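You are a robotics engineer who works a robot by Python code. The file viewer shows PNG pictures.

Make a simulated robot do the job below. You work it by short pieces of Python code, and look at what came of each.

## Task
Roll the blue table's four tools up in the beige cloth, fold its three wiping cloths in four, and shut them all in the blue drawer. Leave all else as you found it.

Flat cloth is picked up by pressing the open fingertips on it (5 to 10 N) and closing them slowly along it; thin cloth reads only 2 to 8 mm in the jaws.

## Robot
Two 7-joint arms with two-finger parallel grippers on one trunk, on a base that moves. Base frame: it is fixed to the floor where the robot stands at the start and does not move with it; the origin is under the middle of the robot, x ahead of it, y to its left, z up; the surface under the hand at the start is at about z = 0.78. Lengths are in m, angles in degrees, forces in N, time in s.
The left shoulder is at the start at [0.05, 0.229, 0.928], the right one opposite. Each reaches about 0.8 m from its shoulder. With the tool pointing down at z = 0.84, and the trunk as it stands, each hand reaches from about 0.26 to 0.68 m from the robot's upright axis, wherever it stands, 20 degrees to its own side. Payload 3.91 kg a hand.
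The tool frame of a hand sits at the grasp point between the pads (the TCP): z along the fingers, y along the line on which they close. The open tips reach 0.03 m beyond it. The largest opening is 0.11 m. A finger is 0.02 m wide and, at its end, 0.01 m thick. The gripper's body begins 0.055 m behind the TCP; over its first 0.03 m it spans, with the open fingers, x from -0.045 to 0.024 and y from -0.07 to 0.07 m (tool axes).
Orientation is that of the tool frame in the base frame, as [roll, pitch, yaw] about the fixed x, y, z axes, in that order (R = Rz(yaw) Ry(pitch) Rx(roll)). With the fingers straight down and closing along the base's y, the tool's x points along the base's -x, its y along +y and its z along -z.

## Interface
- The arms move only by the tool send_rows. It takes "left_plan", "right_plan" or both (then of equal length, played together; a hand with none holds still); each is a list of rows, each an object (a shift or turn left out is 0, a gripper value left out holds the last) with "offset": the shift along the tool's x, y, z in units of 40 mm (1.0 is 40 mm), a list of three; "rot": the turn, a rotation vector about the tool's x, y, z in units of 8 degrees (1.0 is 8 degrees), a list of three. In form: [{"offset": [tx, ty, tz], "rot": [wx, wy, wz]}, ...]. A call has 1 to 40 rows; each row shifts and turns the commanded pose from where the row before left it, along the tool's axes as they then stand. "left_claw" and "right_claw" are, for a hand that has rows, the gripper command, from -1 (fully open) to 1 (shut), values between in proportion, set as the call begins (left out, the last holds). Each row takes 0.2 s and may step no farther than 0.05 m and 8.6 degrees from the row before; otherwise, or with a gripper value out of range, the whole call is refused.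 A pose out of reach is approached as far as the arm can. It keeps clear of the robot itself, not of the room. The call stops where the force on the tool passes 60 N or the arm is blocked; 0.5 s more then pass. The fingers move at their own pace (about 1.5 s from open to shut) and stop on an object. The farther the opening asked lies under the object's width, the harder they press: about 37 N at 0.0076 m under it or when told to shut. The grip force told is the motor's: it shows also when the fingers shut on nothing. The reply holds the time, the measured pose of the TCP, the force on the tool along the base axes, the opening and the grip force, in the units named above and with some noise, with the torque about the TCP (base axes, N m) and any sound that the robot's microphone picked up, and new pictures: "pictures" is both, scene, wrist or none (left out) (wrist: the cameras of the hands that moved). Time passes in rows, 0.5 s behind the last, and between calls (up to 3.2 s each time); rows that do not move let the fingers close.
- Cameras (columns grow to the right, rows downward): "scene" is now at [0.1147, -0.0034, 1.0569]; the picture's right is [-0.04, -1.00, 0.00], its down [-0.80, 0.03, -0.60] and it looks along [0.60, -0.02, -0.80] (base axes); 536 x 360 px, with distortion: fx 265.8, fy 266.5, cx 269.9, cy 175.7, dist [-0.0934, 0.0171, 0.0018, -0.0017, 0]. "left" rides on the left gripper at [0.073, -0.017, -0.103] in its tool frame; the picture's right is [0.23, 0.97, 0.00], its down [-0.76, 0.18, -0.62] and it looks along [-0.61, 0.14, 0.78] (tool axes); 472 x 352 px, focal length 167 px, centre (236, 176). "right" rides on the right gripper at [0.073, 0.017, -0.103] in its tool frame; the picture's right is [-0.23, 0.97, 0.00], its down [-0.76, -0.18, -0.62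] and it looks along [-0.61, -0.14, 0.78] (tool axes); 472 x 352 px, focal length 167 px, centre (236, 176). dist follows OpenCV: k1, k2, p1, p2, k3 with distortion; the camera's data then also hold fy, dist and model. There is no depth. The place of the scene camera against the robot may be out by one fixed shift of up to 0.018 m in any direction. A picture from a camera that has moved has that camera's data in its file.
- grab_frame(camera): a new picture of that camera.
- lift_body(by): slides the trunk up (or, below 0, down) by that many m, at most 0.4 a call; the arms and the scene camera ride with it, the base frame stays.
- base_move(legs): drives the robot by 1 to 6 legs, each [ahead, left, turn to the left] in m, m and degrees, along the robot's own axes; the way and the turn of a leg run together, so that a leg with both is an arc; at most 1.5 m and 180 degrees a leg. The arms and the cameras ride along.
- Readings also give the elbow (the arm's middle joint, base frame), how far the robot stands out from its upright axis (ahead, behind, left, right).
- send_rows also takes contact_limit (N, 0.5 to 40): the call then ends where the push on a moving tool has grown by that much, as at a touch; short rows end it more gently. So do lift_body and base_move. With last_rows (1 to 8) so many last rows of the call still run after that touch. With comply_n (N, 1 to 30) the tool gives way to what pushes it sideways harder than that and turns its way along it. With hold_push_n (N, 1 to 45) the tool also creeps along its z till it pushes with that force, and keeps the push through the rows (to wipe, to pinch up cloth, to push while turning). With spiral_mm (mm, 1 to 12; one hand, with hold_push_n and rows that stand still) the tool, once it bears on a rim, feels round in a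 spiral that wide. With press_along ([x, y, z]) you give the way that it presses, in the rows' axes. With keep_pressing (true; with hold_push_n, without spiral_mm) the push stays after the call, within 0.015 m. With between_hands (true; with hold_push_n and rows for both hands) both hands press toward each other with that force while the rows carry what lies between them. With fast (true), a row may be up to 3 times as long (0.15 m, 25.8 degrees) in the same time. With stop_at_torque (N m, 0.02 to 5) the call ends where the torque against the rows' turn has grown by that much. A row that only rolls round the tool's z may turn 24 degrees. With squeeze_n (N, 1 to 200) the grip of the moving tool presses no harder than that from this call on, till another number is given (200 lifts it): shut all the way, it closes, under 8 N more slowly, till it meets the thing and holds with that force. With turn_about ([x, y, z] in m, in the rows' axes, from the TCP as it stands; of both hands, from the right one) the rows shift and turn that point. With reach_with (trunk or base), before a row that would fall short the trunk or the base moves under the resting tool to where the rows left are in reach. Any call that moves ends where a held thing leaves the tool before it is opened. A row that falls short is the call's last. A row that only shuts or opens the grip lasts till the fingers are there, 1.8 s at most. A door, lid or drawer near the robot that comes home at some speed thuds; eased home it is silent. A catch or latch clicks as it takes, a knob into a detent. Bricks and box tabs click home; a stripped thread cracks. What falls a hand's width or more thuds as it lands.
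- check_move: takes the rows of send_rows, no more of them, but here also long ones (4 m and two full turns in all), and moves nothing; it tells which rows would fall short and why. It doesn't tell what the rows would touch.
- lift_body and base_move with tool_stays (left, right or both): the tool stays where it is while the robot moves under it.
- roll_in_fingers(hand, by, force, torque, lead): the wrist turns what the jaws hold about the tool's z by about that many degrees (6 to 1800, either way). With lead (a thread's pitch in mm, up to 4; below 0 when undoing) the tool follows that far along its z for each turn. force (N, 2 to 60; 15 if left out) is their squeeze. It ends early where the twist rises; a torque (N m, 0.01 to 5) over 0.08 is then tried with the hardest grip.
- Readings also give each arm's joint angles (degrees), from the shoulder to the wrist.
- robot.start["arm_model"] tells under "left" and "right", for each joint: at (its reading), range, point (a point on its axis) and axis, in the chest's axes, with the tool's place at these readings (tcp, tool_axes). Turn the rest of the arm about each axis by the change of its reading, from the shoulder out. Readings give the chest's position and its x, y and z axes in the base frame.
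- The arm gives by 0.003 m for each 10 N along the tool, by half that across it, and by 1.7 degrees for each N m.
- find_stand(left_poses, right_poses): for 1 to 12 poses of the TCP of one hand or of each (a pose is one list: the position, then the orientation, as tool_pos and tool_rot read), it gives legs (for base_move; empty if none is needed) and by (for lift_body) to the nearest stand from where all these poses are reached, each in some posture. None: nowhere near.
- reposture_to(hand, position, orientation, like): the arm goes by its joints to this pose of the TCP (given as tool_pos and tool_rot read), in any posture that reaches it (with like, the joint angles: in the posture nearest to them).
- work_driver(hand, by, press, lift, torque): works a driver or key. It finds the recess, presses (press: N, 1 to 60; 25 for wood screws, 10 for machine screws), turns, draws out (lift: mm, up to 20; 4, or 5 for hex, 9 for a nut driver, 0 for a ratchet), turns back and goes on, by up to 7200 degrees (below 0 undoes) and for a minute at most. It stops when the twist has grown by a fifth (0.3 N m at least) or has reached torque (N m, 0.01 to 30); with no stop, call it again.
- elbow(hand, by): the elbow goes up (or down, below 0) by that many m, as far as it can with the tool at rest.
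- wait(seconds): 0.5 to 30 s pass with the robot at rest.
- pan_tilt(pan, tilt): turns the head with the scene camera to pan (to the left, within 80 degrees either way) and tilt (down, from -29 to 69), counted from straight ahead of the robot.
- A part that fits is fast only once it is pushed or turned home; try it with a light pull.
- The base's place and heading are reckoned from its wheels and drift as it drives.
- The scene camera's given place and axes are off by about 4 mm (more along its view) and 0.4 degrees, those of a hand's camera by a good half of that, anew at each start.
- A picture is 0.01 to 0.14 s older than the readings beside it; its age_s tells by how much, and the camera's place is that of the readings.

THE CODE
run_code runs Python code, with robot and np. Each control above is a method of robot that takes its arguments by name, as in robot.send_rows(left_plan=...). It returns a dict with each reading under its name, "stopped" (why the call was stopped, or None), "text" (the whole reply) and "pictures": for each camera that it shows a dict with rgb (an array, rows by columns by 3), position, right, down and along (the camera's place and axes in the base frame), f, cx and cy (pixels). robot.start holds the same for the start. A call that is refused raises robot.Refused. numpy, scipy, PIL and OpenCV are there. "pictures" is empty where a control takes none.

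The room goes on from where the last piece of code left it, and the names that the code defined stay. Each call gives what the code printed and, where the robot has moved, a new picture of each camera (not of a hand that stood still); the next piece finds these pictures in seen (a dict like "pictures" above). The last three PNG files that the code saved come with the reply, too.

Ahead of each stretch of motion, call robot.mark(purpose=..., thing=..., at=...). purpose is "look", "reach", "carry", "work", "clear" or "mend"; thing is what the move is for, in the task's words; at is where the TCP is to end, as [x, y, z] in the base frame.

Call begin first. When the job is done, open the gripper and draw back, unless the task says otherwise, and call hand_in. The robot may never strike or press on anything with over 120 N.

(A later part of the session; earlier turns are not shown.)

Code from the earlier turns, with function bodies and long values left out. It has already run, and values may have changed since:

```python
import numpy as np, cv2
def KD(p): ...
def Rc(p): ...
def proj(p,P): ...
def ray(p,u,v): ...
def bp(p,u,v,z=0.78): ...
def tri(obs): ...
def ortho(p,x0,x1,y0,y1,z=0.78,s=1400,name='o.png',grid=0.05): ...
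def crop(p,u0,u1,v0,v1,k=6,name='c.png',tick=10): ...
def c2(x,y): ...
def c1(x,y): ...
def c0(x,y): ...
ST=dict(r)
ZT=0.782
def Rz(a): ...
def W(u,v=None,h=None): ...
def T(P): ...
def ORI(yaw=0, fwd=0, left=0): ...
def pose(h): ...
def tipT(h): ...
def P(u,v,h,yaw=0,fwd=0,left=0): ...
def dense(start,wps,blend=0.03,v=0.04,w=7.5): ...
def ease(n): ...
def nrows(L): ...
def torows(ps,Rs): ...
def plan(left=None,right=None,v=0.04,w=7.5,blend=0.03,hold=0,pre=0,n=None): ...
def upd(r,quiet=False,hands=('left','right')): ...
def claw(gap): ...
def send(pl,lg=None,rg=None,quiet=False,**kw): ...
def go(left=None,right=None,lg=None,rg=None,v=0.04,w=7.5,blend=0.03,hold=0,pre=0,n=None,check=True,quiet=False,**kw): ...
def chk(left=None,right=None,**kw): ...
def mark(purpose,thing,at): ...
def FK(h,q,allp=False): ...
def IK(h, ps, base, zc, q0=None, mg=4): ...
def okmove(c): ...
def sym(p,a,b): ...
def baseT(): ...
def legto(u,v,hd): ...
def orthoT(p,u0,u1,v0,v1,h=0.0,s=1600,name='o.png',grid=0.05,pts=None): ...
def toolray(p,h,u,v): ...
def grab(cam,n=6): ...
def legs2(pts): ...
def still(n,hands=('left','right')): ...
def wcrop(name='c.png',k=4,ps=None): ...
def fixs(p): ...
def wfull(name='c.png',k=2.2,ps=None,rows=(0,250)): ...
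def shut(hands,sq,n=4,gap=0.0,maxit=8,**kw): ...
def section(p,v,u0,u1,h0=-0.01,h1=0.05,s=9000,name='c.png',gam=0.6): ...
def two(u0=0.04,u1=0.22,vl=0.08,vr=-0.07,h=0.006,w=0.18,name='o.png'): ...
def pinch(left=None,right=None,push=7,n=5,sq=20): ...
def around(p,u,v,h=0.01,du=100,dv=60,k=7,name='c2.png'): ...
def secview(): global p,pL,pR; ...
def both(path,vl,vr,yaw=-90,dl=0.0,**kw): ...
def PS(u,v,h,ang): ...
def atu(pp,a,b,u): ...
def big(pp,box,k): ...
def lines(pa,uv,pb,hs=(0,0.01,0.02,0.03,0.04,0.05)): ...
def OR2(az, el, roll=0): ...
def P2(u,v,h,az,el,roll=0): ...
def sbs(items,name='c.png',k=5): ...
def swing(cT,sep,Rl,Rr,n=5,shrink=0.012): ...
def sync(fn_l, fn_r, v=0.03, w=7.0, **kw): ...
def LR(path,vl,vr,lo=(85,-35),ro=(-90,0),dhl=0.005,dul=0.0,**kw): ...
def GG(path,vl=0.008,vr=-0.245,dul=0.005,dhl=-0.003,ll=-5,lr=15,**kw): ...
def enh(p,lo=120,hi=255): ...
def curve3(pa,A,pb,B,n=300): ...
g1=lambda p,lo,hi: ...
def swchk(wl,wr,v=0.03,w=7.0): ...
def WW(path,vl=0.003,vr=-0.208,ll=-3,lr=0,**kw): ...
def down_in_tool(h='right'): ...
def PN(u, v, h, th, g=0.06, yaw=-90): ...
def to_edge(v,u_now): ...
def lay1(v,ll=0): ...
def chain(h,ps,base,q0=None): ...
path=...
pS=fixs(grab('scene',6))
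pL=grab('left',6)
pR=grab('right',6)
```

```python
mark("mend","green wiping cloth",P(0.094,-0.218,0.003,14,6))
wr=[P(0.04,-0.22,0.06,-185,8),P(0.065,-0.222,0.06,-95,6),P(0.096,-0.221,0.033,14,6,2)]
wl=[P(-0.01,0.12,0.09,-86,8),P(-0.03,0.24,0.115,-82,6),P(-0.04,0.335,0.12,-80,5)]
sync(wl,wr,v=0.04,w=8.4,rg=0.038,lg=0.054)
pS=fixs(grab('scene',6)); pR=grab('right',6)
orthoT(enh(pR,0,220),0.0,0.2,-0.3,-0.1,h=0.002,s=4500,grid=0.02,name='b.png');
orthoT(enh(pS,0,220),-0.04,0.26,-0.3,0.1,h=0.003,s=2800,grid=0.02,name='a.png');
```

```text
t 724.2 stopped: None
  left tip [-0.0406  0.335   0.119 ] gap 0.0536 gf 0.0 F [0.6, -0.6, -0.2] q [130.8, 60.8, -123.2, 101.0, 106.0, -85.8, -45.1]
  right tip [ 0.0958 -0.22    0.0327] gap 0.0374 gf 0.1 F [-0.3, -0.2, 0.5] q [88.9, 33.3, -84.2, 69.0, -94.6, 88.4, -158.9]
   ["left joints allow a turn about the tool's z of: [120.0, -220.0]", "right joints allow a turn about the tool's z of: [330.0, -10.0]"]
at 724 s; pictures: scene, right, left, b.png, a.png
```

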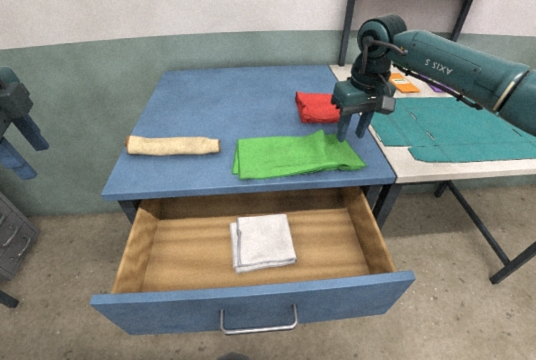

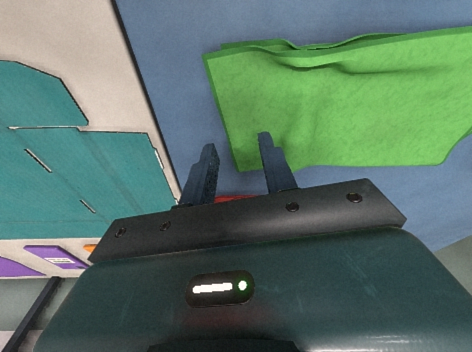

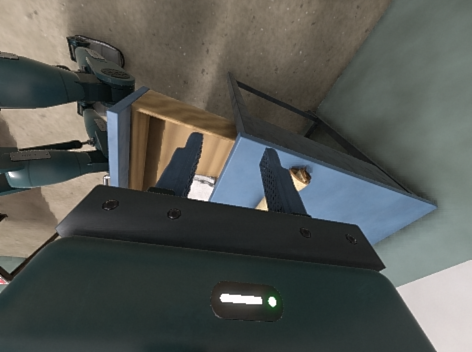

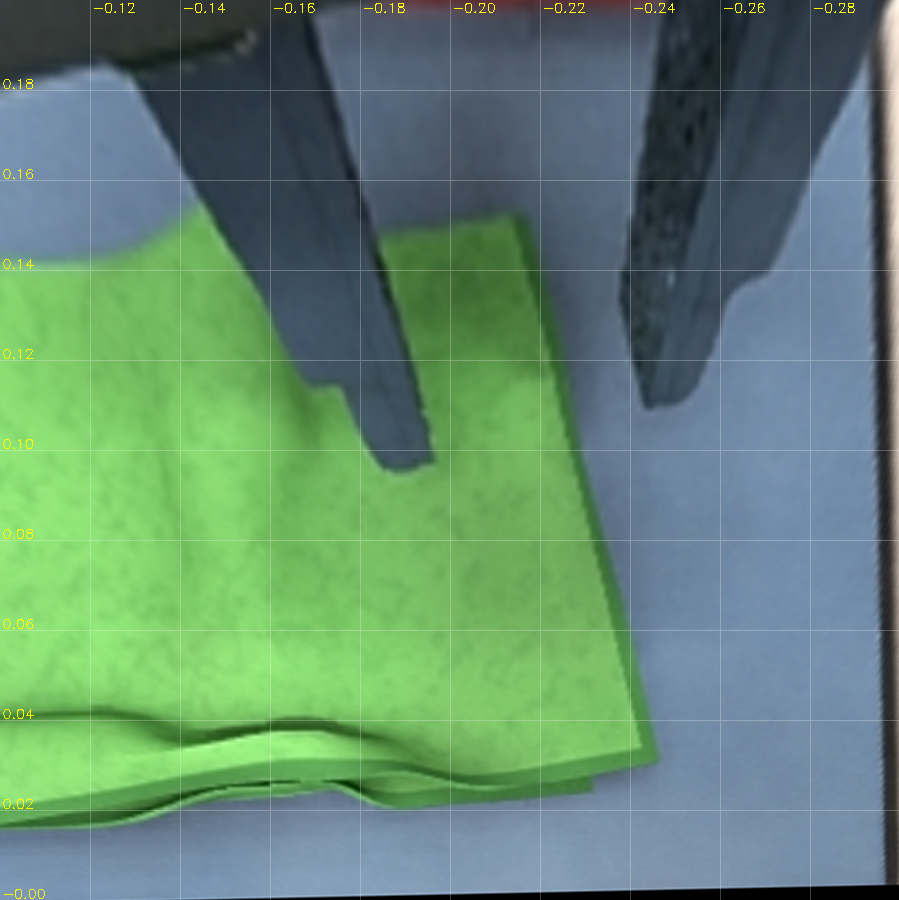

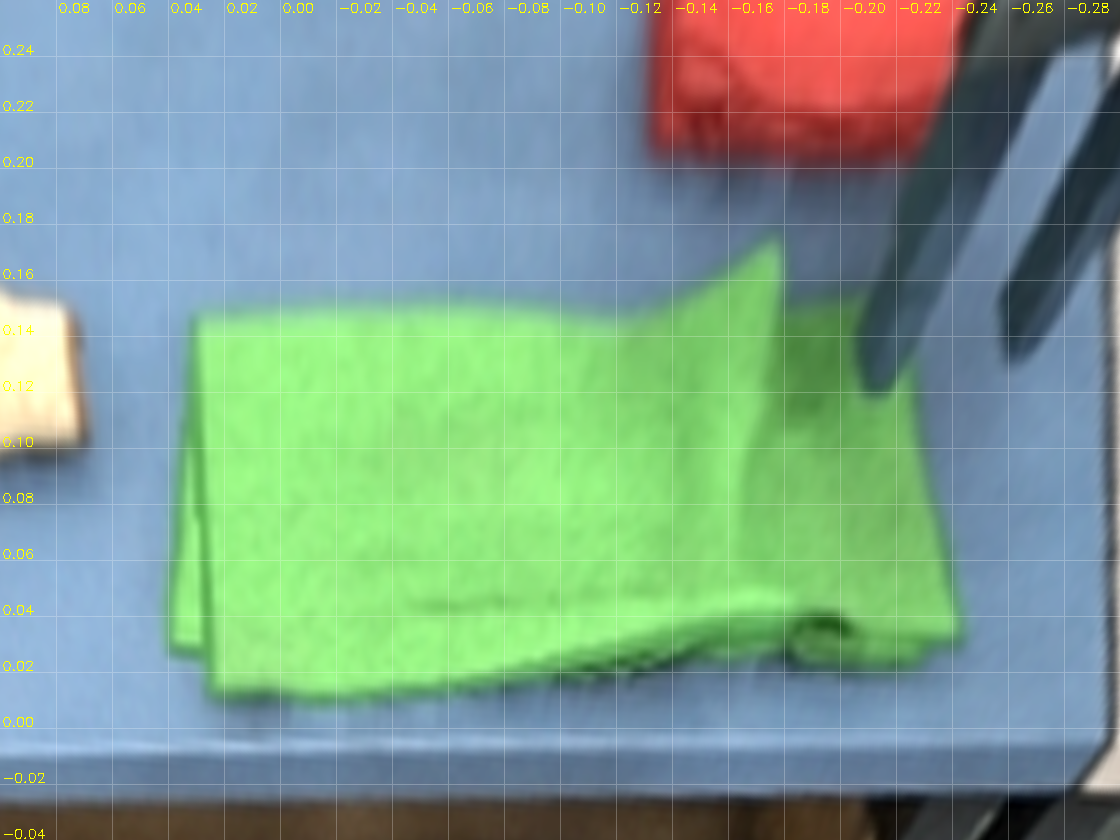

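```python
pinch(right=[P(0.089,-0.217,0.018,13,3,3.2),P(0.087,-0.217,0.003,13,3,3.2)],push=8,n=8)
send(still(2,['right']),rg=0,squeeze_n=40)
mark("mend","green wiping cloth",P(0.085,-0.024,0.013,0,3,-18))
go(right=[P(0.086,-0.215,0.022,9,3,0),P(0.084,-0.198,0.058,4,3,-6)],v=0.018,blend=0.008,quiet=True)
pR=grab('right',6); pS=fixs(grab('scene',6)); sbs([(enh(pR,0,220),W(0.06,-0.19,0.02),80,70),(enh(pS,0,220),W(0.09,-0.11,0.02),90,70)],k=5)
print(ST['right_finger_gap'],ST['right_gripper_force'])
```

```text
shut [('right', 0.0094, 13.3, array([ 0.0877, -0.2158,  0.0018]), [-0.1, 1.9, 8.3])]
t 731.7 stopped: None
  right tip [ 0.0877 -0.2164  0.0018] gap 0.0032 gf 37.4 F [-0.9, 0.2, 8.2] q [85.7, 33.0, -84.3, 67.8, -93.4, 87.2, -158.8]
   ["right joints allow a turn about the tool's z of: [330.0, -10.0]"]
0.0032 37.2
at 733 s; pictures: scene, right, c.png
```

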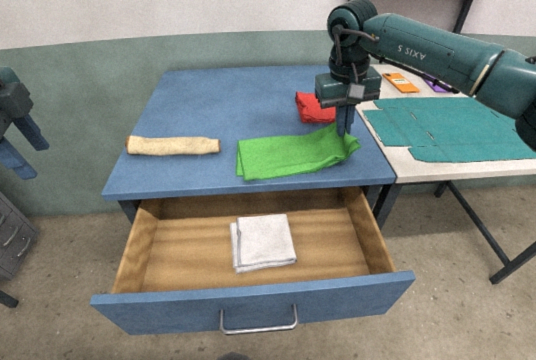

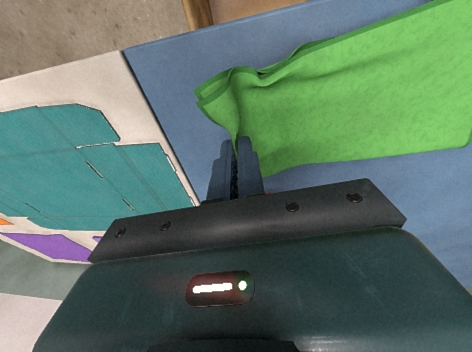

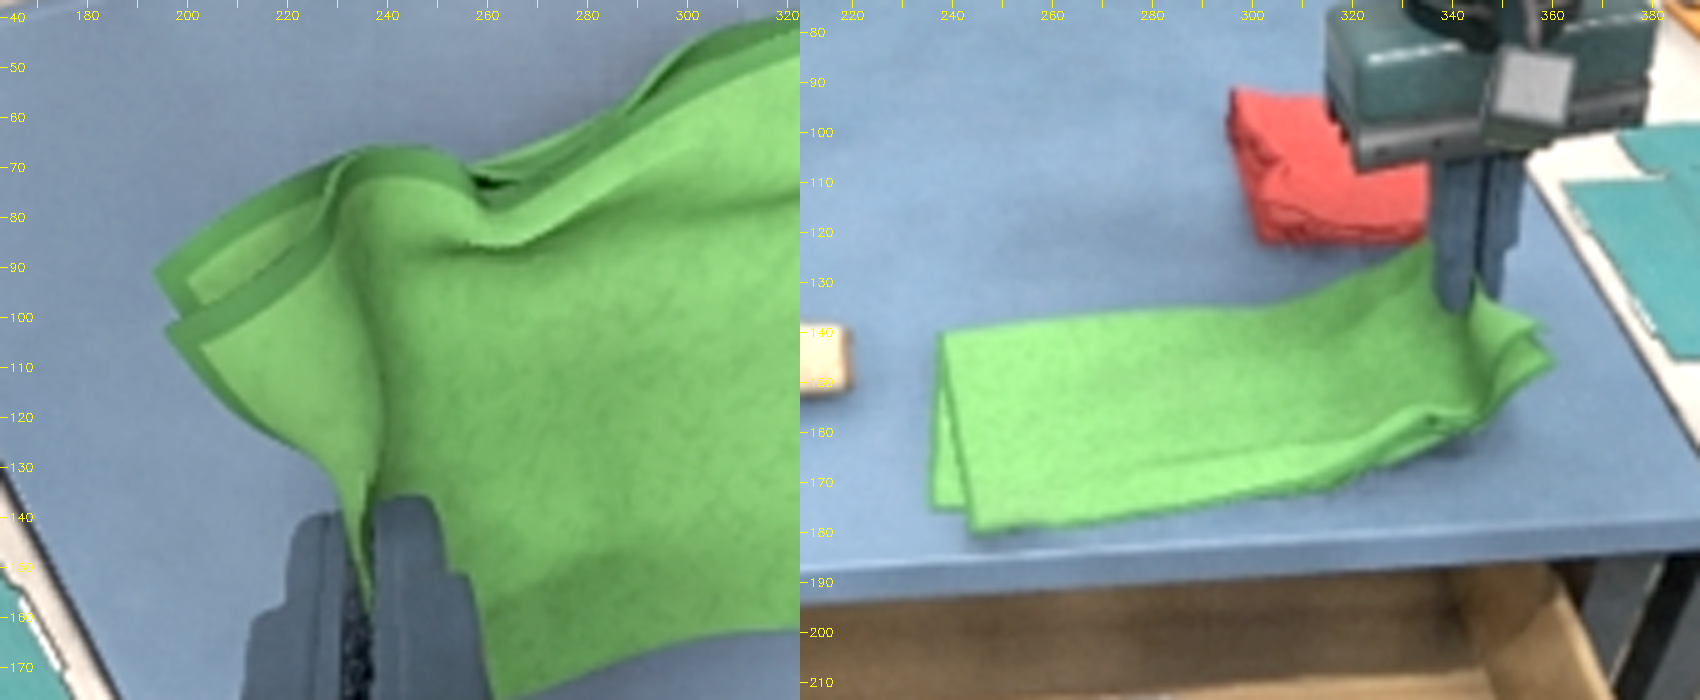

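```python
c=[T(bp(pS,*a,ZT+0.003)) for a in [(236,175),(244,180),(238,140.5),(300,135.5)]]; print(np.round(c,3))
vl=(c[0][1]+c[1][1]+2*c[2][1])/4; uf=c[2][0]; print(vl,uf)
vr=vl-0.052; ur=uf-0.063
go(right=[P(0.084,-0.168,0.086,1,3,-12),P(0.085,(vr-0.217)/2,0.098,0,3,-18),P(ur,vr-0.047,0.083,0,4,-24),P(ur,vr-0.014,0.046,0,4,-28),P(ur,vr,0.013,0,4,-18)],v=0.02,blend=0.015,quiet=True)
pR=grab('right',6); pS=fixs(grab('scene',6)); sbs([(enh(pR,0,220),W(0.07,-0.03,0.01),90,80),(enh(pS,0,220),W(0.09,-0.05,0.01),70,80)],k=5)
print(tipT('right'),ST['right_finger_gap'])
orthoT(enh(pR,0,220),-0.02,0.2,-0.15,0.07,h=0.004,s=4200,grid=0.02,name='b.png');
```

```text
[[ 0.023  0.031  0.003]
 [ 0.007  0.015  0.003]
 [ 0.14   0.029  0.003]
 [ 0.149 -0.119  0.003]]
0.025979895089297073 0.1395335330948369
[ 0.0767 -0.025   0.0137] 0.0032
at 736 s; pictures: scene, right, c.png, b.png
```

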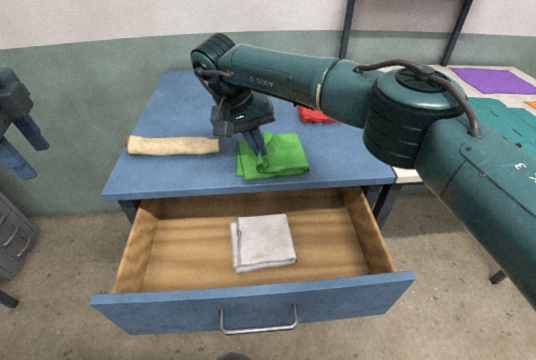

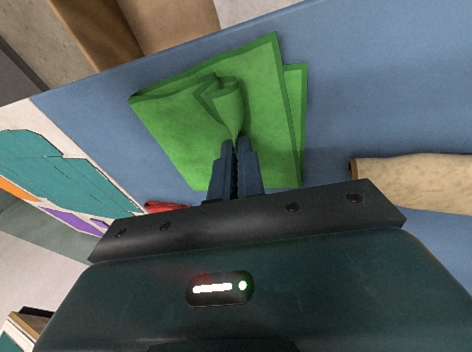

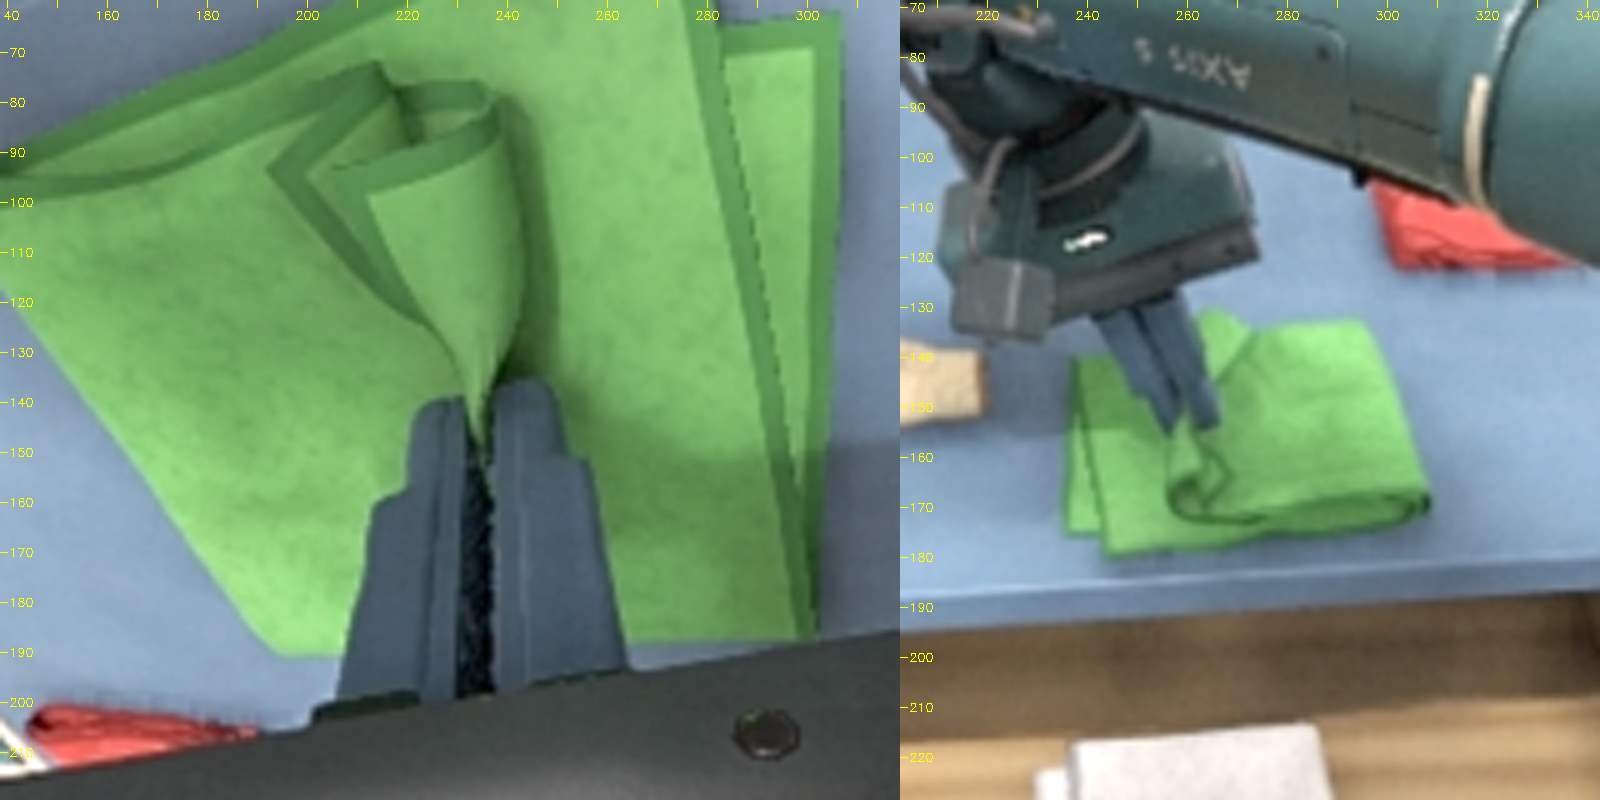

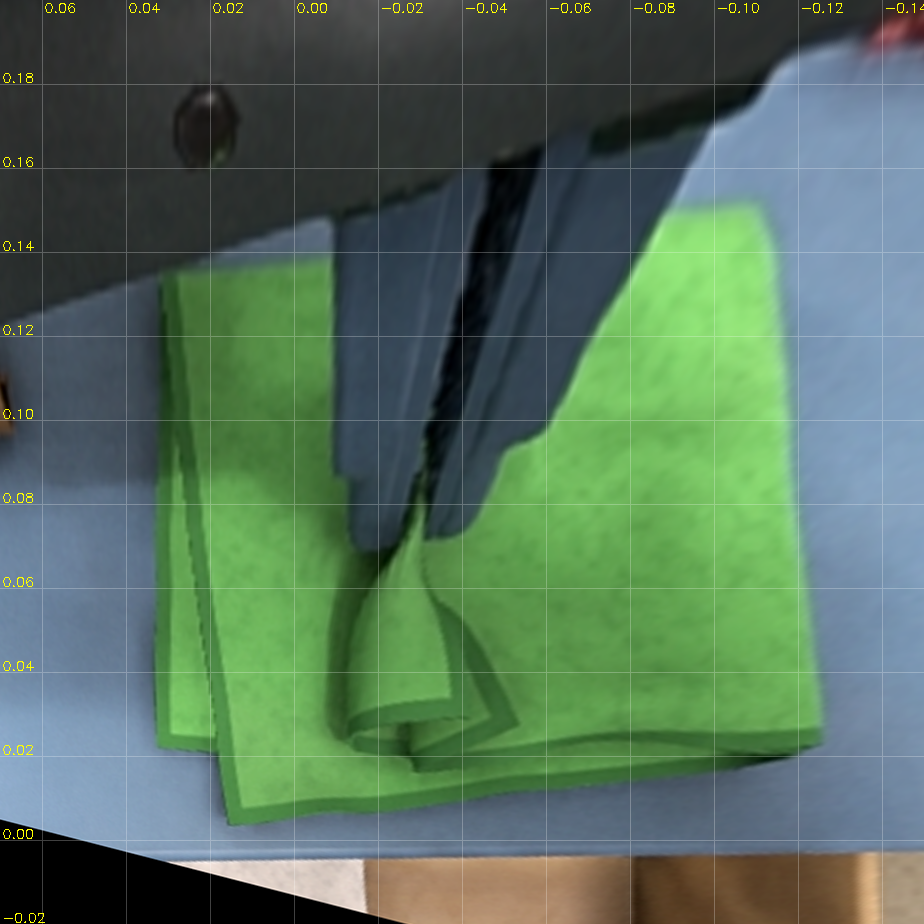

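```python
u=0.0765
go(right=[P(u,-0.009,0.0135,0,4,-18)],v=0.008,quiet=True)
send(still(2,['right']),rg=0.022,squeeze_n=200,quiet=True)
r=go(right=[P(u,0.003,0.0125,0,4,-5),P(u-0.001,0.018,0.0105,0,4,3),P(u-0.002,0.032,0.0078,0,4,6),P(u-0.002,0.037,0.009,0,4,6),P(u,0.02,0.05,0,4,3)],v=0.011,blend=0.005)
pR=grab('right',6); pS=fixs(grab('scene',6)); sbs([(enh(pR,0,220),W(0.07,-0.03,0.01),90,80),(enh(pS,0,220),W(0.09,-0.05,0.01),70,80)],k=5)
orthoT(enh(pR,0,220),-0.02,0.2,-0.15,0.07,h=0.004,s=4200,grid=0.02,name='b.png');
```

```text
t 740.6 stopped: None
  right tip [0.0758 0.0204 0.0504] gap 0.022 gf 0.0 F [-0.3, -0.1, -0.2] q [91.1, 0.1, -83.4, 51.5, -94.4, 90.9, -129.0]
   ["right joints allow a turn about the tool's z of: [300.0, -40.0]"]
at 741 s; pictures: scene, right, c.png, b.png
```

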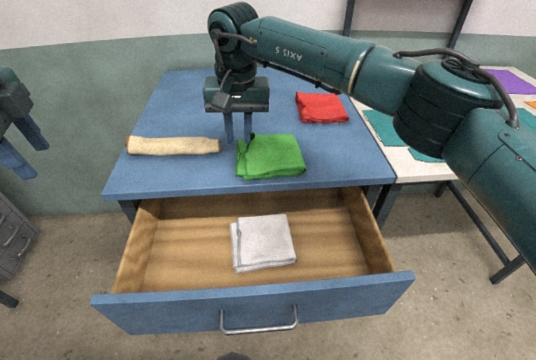

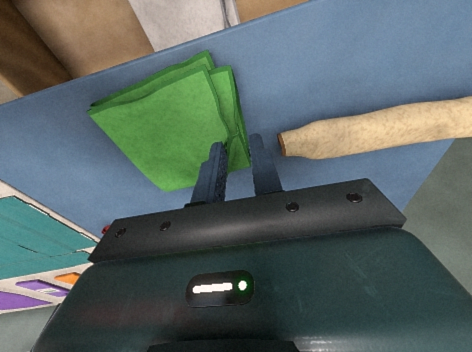

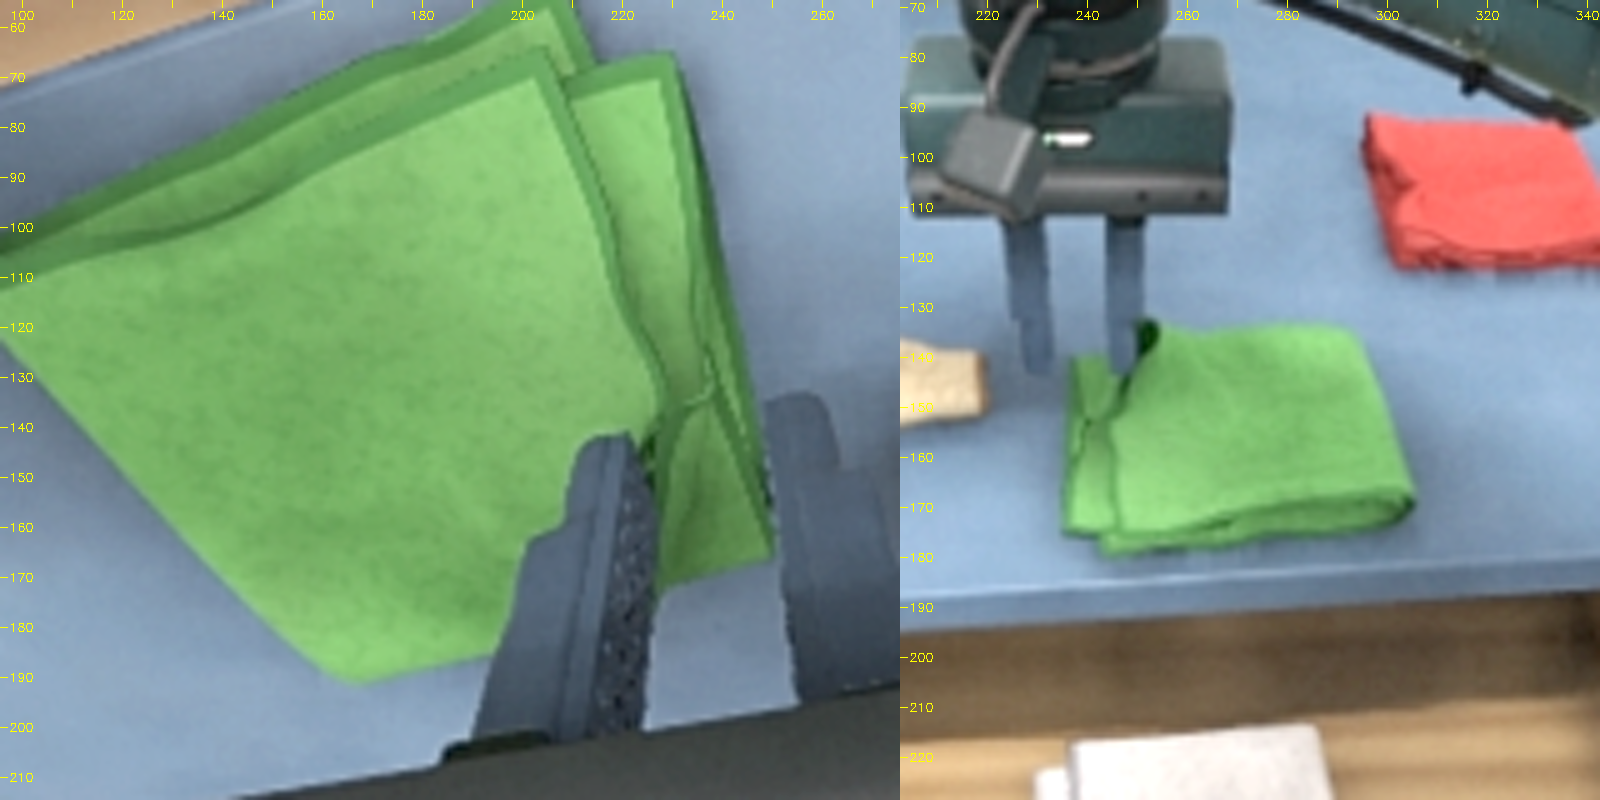

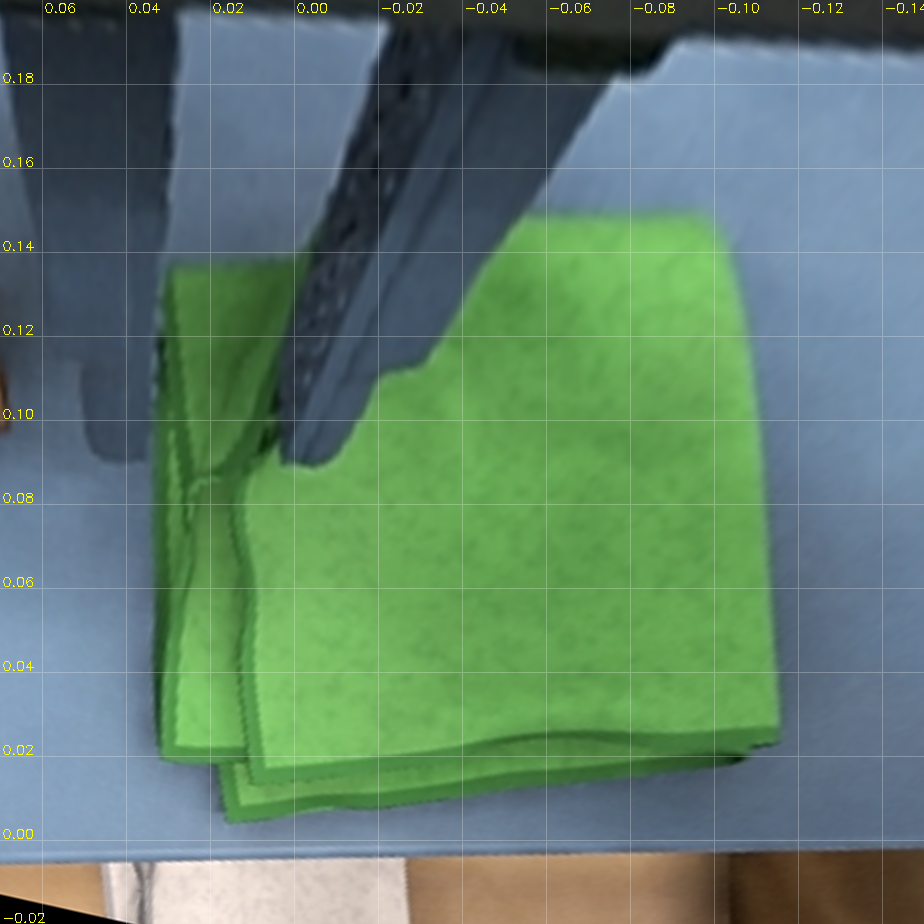

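```python
mark("mend","green wiping cloth",P(0.126,0.02,0.011,0,12))
go(right=[P(0.10,-0.03,0.05,0,9),P(0.125,-0.056,0.03,0,12),P(0.126,-0.05,0.0135,0,12),P(0.126,-0.01,0.012,0,12),P(0.125,0.022,0.0105,0,12),P(0.115,0.018,0.04,0,11),P(0.095,-0.02,0.05,0,9)],v=0.015,blend=0.008)
pR=grab('right',6); pS=fixs(grab('scene',6)); sbs([(enh(pR,0,220),W(0.09,-0.02,0.01),90,80),(enh(pS,0,220),W(0.09,-0.05,0.01),70,80)],k=5)
orthoT(enh(pR,0,220),-0.02,0.2,-0.15,0.07,h=0.004,s=4200,grid=0.02,name='b.png');
```

```text
t 744.9 stopped: None
  right tip [ 0.0958 -0.0199  0.0505] gap 0.022 gf 0.0 F [0.1, -0.3, 0.2] q [92.0, 5.5, -86.0, 57.0, -98.0, 88.8, -129.1]
   ["right joints allow a turn about the tool's z of: [320.0, -40.0]"]
at 745 s; pictures: scene, right, c.png, b.png
```

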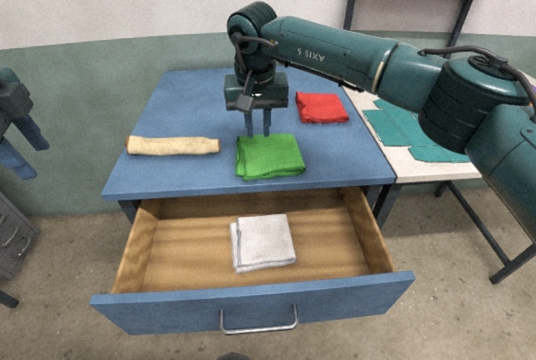

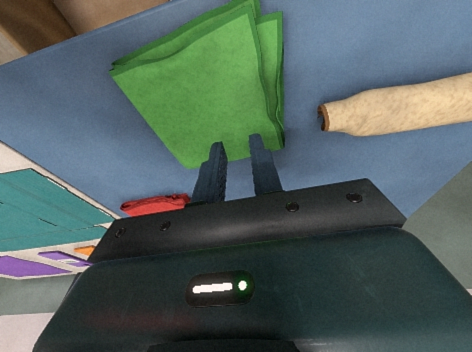

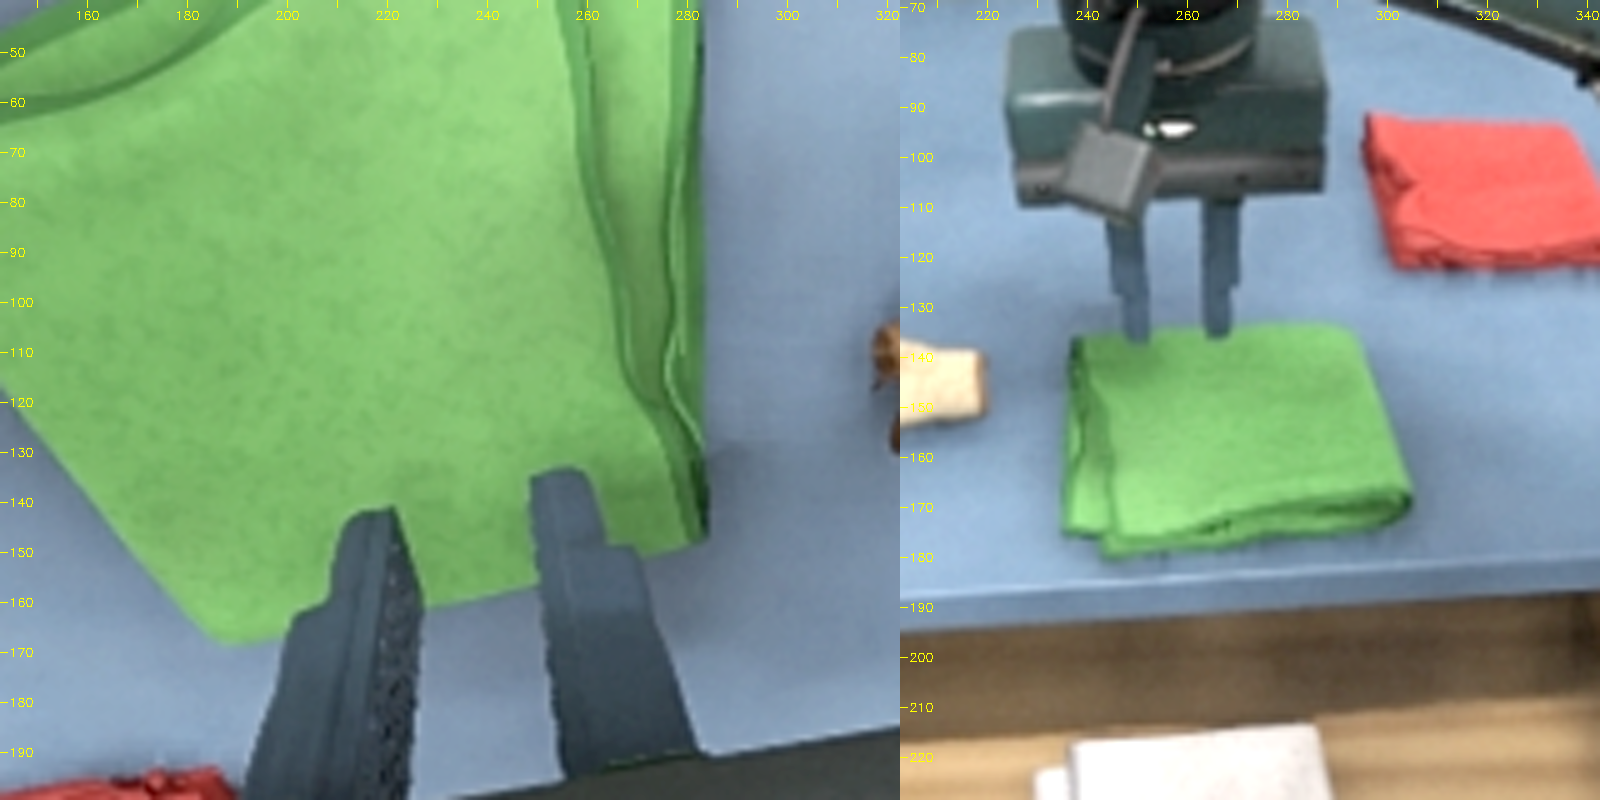

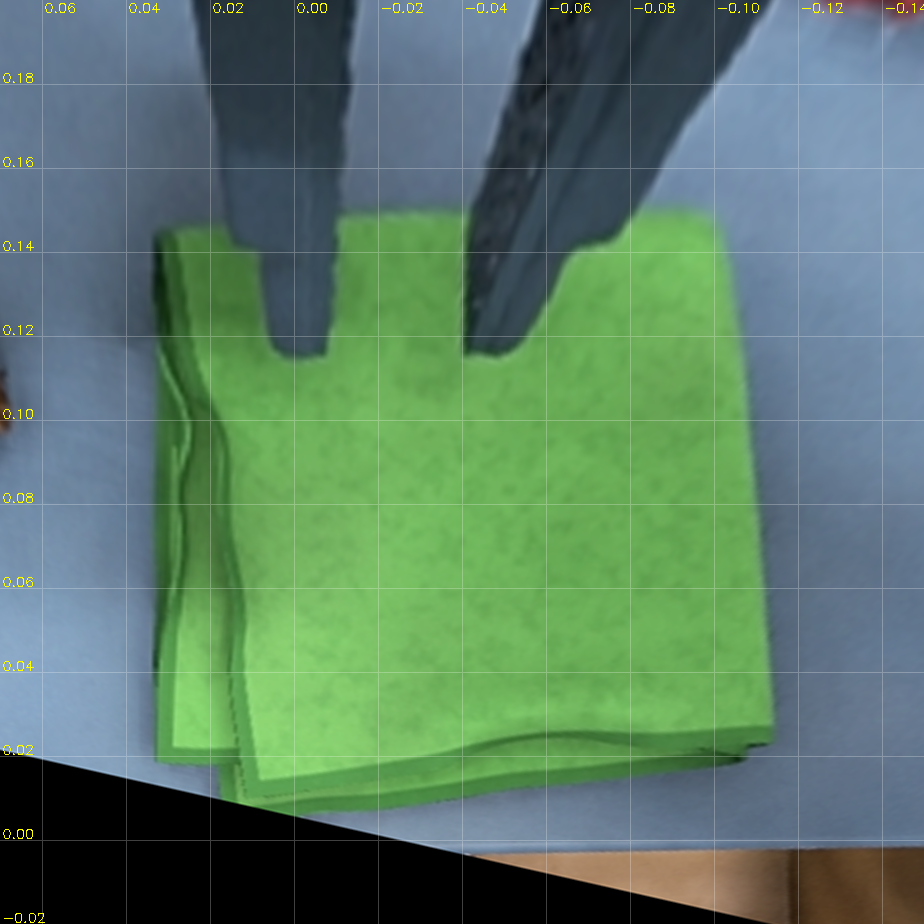

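```python
mark("reach","green wiping cloth",P(0.083,-0.026,0.007,5))
go(right=[P(0.085,-0.026,0.025,5,1),P(0.083,-0.026,0.007,5,0)],rg=0.04,v=0.014,w=6,blend=0.006,quiet=True)
mark("carry","green wiping cloth",P(0.04,-0.046,0.006,-90))
go(right=[P(0.074,-0.046,0.007,-50),P(0.058,-0.046,0.007,-80),P(0.04,-0.046,0.007,-90)],pre=3,v=0.012,w=6,blend=0.01,hold_push_n=4)
pR=grab('right',6); pS=fixs(grab('scene',6)); sbs([(enh(pR,0,220),W(0.03,-0.03,0.0),100,90),(enh(pS,0,220),W(0.04,-0.05,0.01),70,90)],k=4.5)
orthoT(enh(pR,0,220),-0.08,0.14,-0.15,0.07,h=0.004,s=4200,grid=0.02,name='b.png');
```

```text
t 750.8 stopped: None
  right tip [ 0.0416 -0.0467  0.0036] gap 0.04 gf 0.1 F [1.1, -0.3, 4.4] q [86.0, 12.9, -84.9, 68.4, -95.3, 92.5, -34.6]
   ["right joints allow a turn about the tool's z of: [210.0, -130.0]"]
at 751 s; pictures: scene, right, c.png, b.png
```

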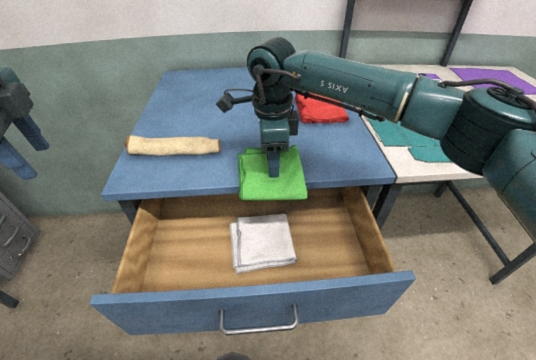

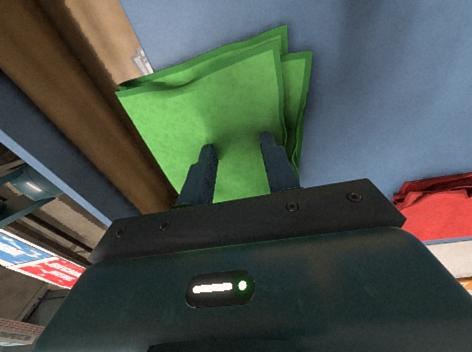

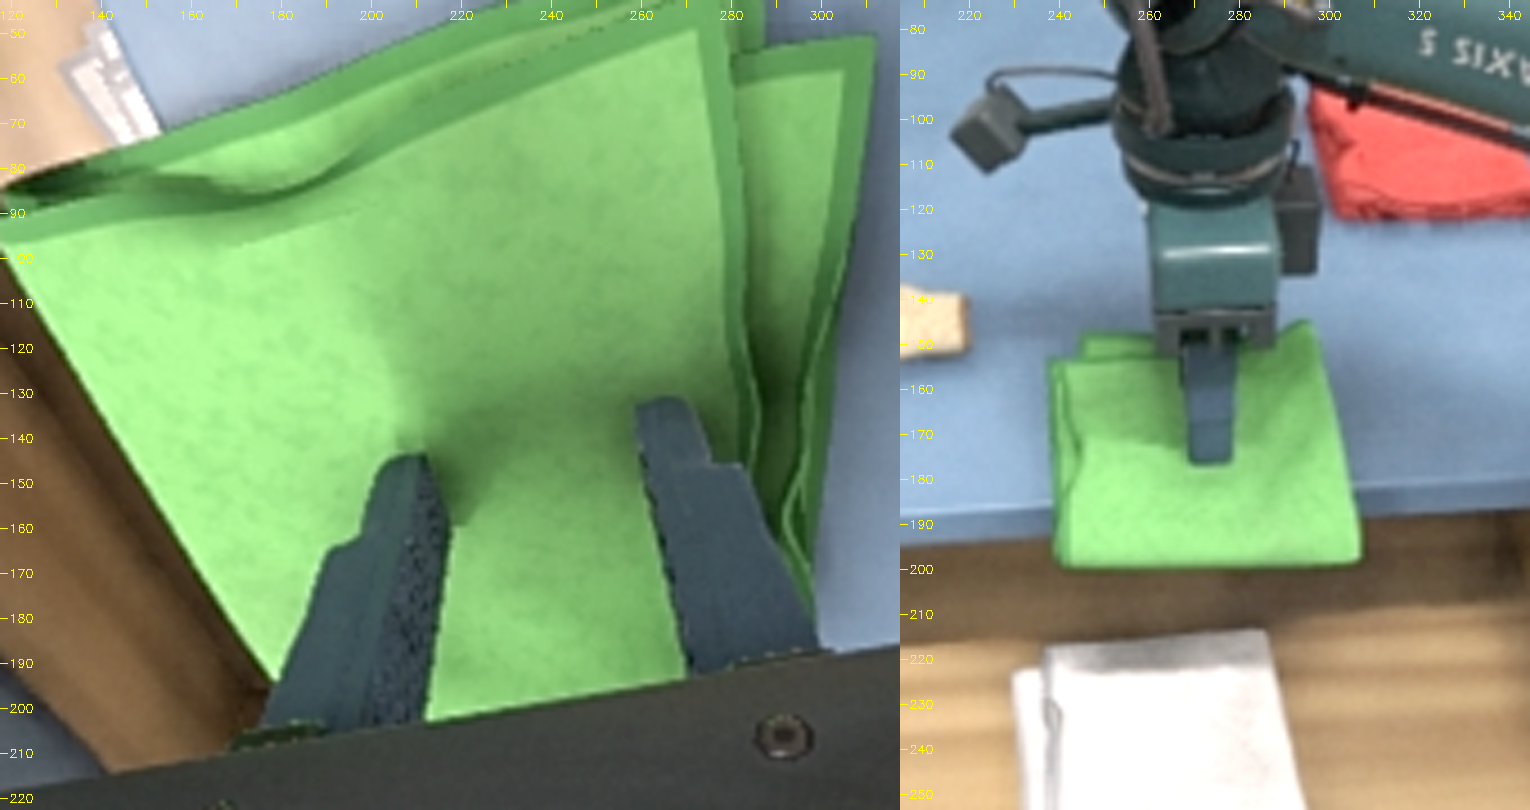

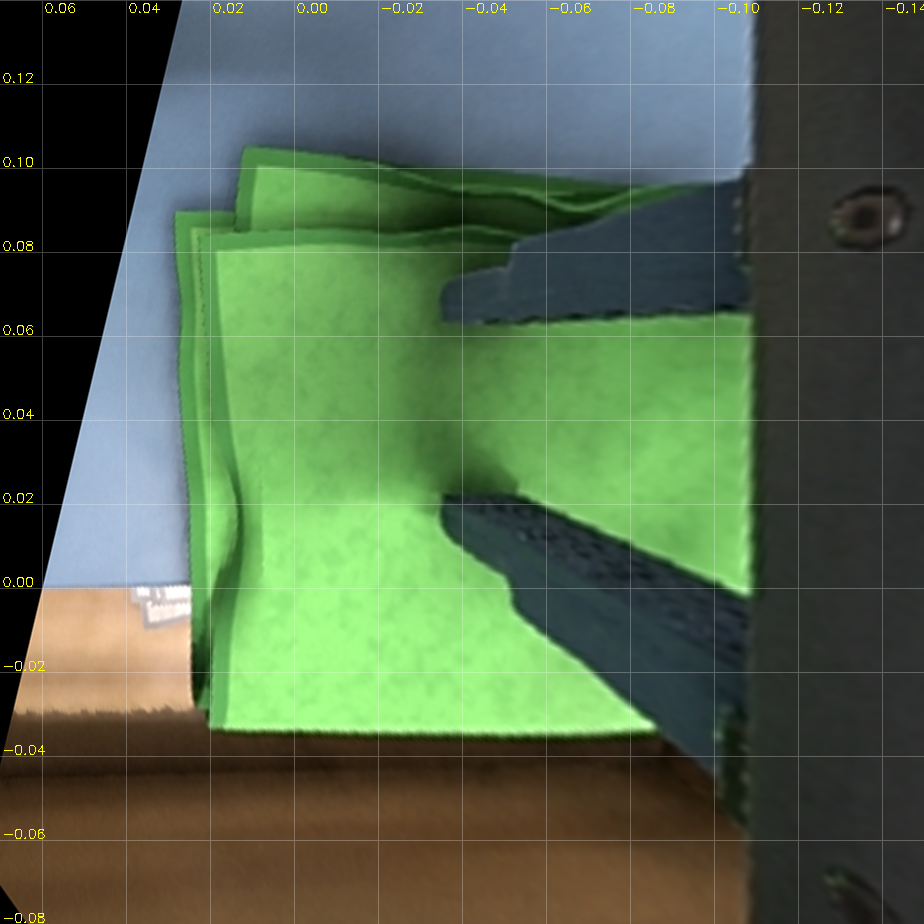

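```python
ve=-0.048
mark('reach','green wiping cloth',P(-0.005,ve,0.006,-90,59))
go(right=[P(0.04,-0.047,0.016,-90,2),P(0.028,ve,0.04,-90,16)],v=0.02,w=7,blend=0.006,quiet=True)
go(right=[P(0.0,ve,0.058,-90,42),P(-0.042,ve,0.056,-90,58),P(-0.044,ve,-0.002,-90,60),P(-0.007,ve,-0.002,-90,60)],rg=0.06,v=0.025,w=7.5,blend=0.012)
pS=fixs(grab('scene',5)); pR=grab('right',6); crop(enh(pR,10,220),130,380,10,220,5,'c.png')
```

```text
t 754.5 stopped: None
  right tip [-0.006  -0.0491 -0.0021] gap 0.0601 gf 0.1 F [-0.6, -0.3, 0.0] q [92.7, 19.6, -117.7, 120.5, -159.2, 88.2, 27.1]
   ["right joints allow a turn about the tool's z of: [150.0, -230.0]"]
at 755 s; pictures: scene, right, c.png
```

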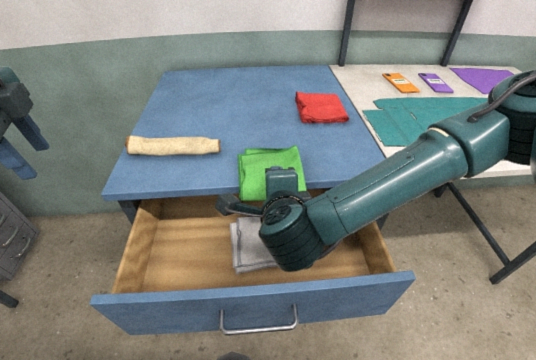

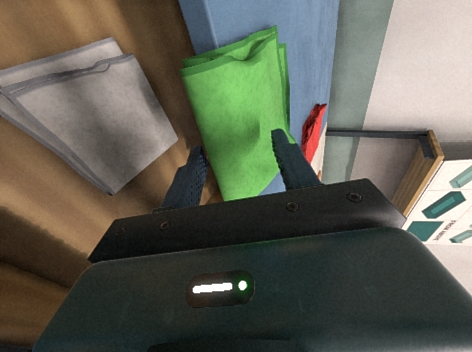

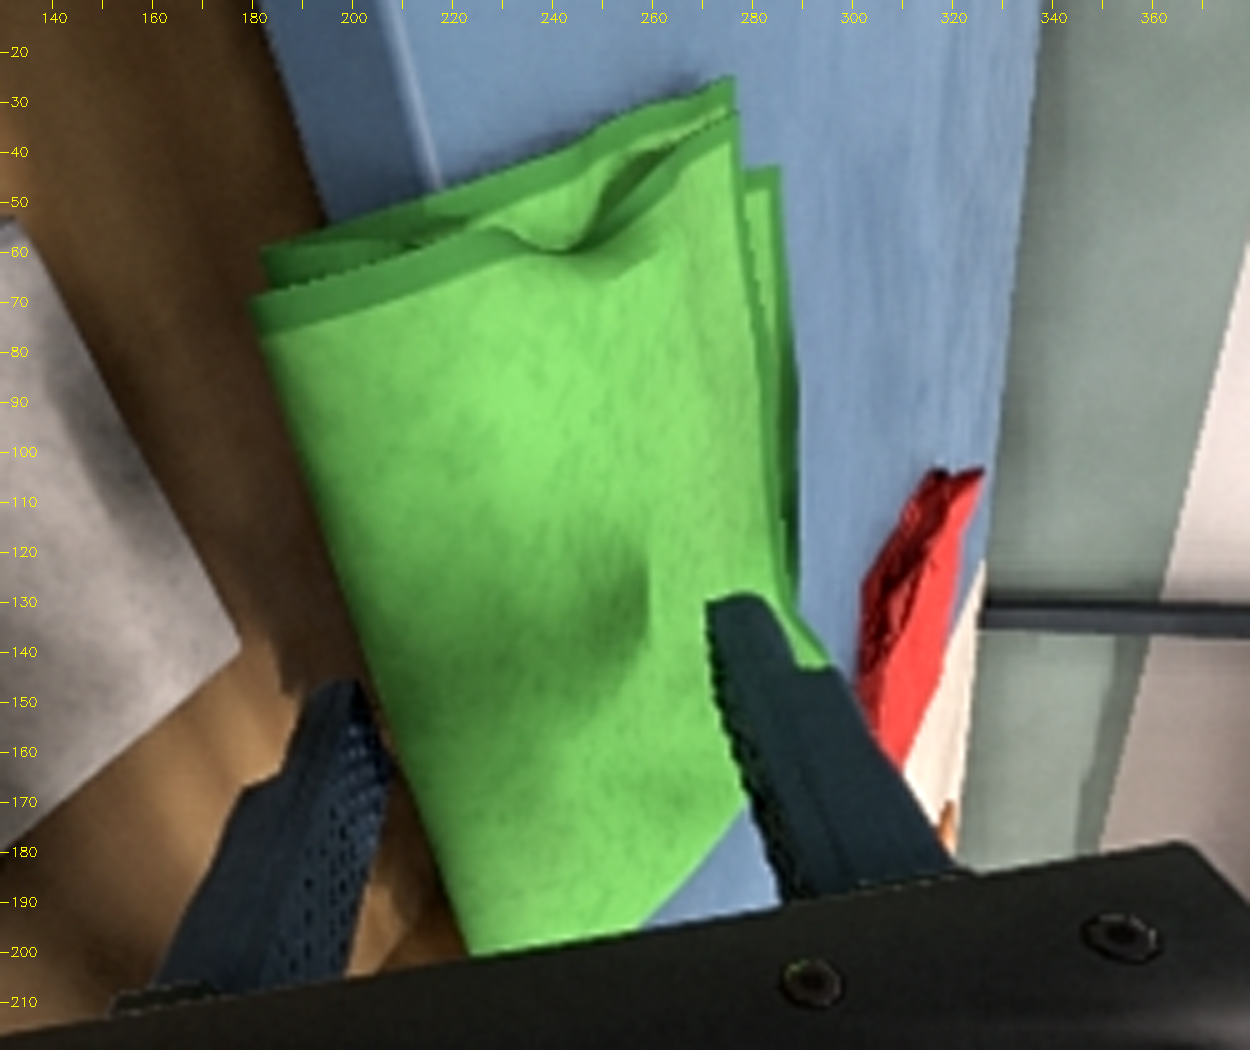

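```python
X,e=tri([(pR,180,69),(pS,239.5,198.5)]); print(T(X),e)
for px in [(180,69),(192,105),(203,143),(210,162)]:
    print(px,[T(bp(pR,*px,ZT+h)).round(4).tolist() for h in (0,-0.005,-0.01,-0.015,-0.02)])
print('lower tip',[T(bp(pR,200,146,ZT+h)).round(4).tolist() for h in (-0.02,-0.028)])
print('edge',T(bp(pR,216,40,ZT)))
crop(enh(pS,0,220),225,320,140,215,10,'c.png')
```

```text
[-0.0575  0.0218  0.022 ] [np.float64(0.00028220048500415845), np.float64(0.0002822004850040439)]
(180, 69) [[-0.0375, 0.0206, 0.0], [-0.0329, 0.0204, -0.005], [-0.0282, 0.0201, -0.01], [-0.0236, 0.0199, -0.015], [-0.019, 0.0196, -0.02]]
(192, 105) [[-0.0387, 0.0022, 0.0], [-0.0341, 0.0008, -0.005], [-0.0295, -0.0006, -0.01], [-0.025, -0.002, -0.015], [-0.0204, -0.0034, -0.02]]
(203, 143) [[-0.0416, -0.0218, 0.0], [-0.0372, -0.0247, -0.005], [-0.0328, -0.0276, -0.01], [-0.0285, -0.0304, -0.015], [-0.0241, -0.0333, -0.02]]
(210, 162) [[-0.0421, -0.0372, 0.0], [-0.0377, -0.041, -0.005], [-0.0334, -0.0449, -0.01], [-0.029, -0.0487, -0.015], [-0.0247, -0.0526, -0.02]]
lower tip [[-0.0283, -0.0337, -0.02], [-0.0217, -0.0383, -0.028]]
edge [0.0007 0.0287 0.    ]
at 755 s; pictures: c.png
```

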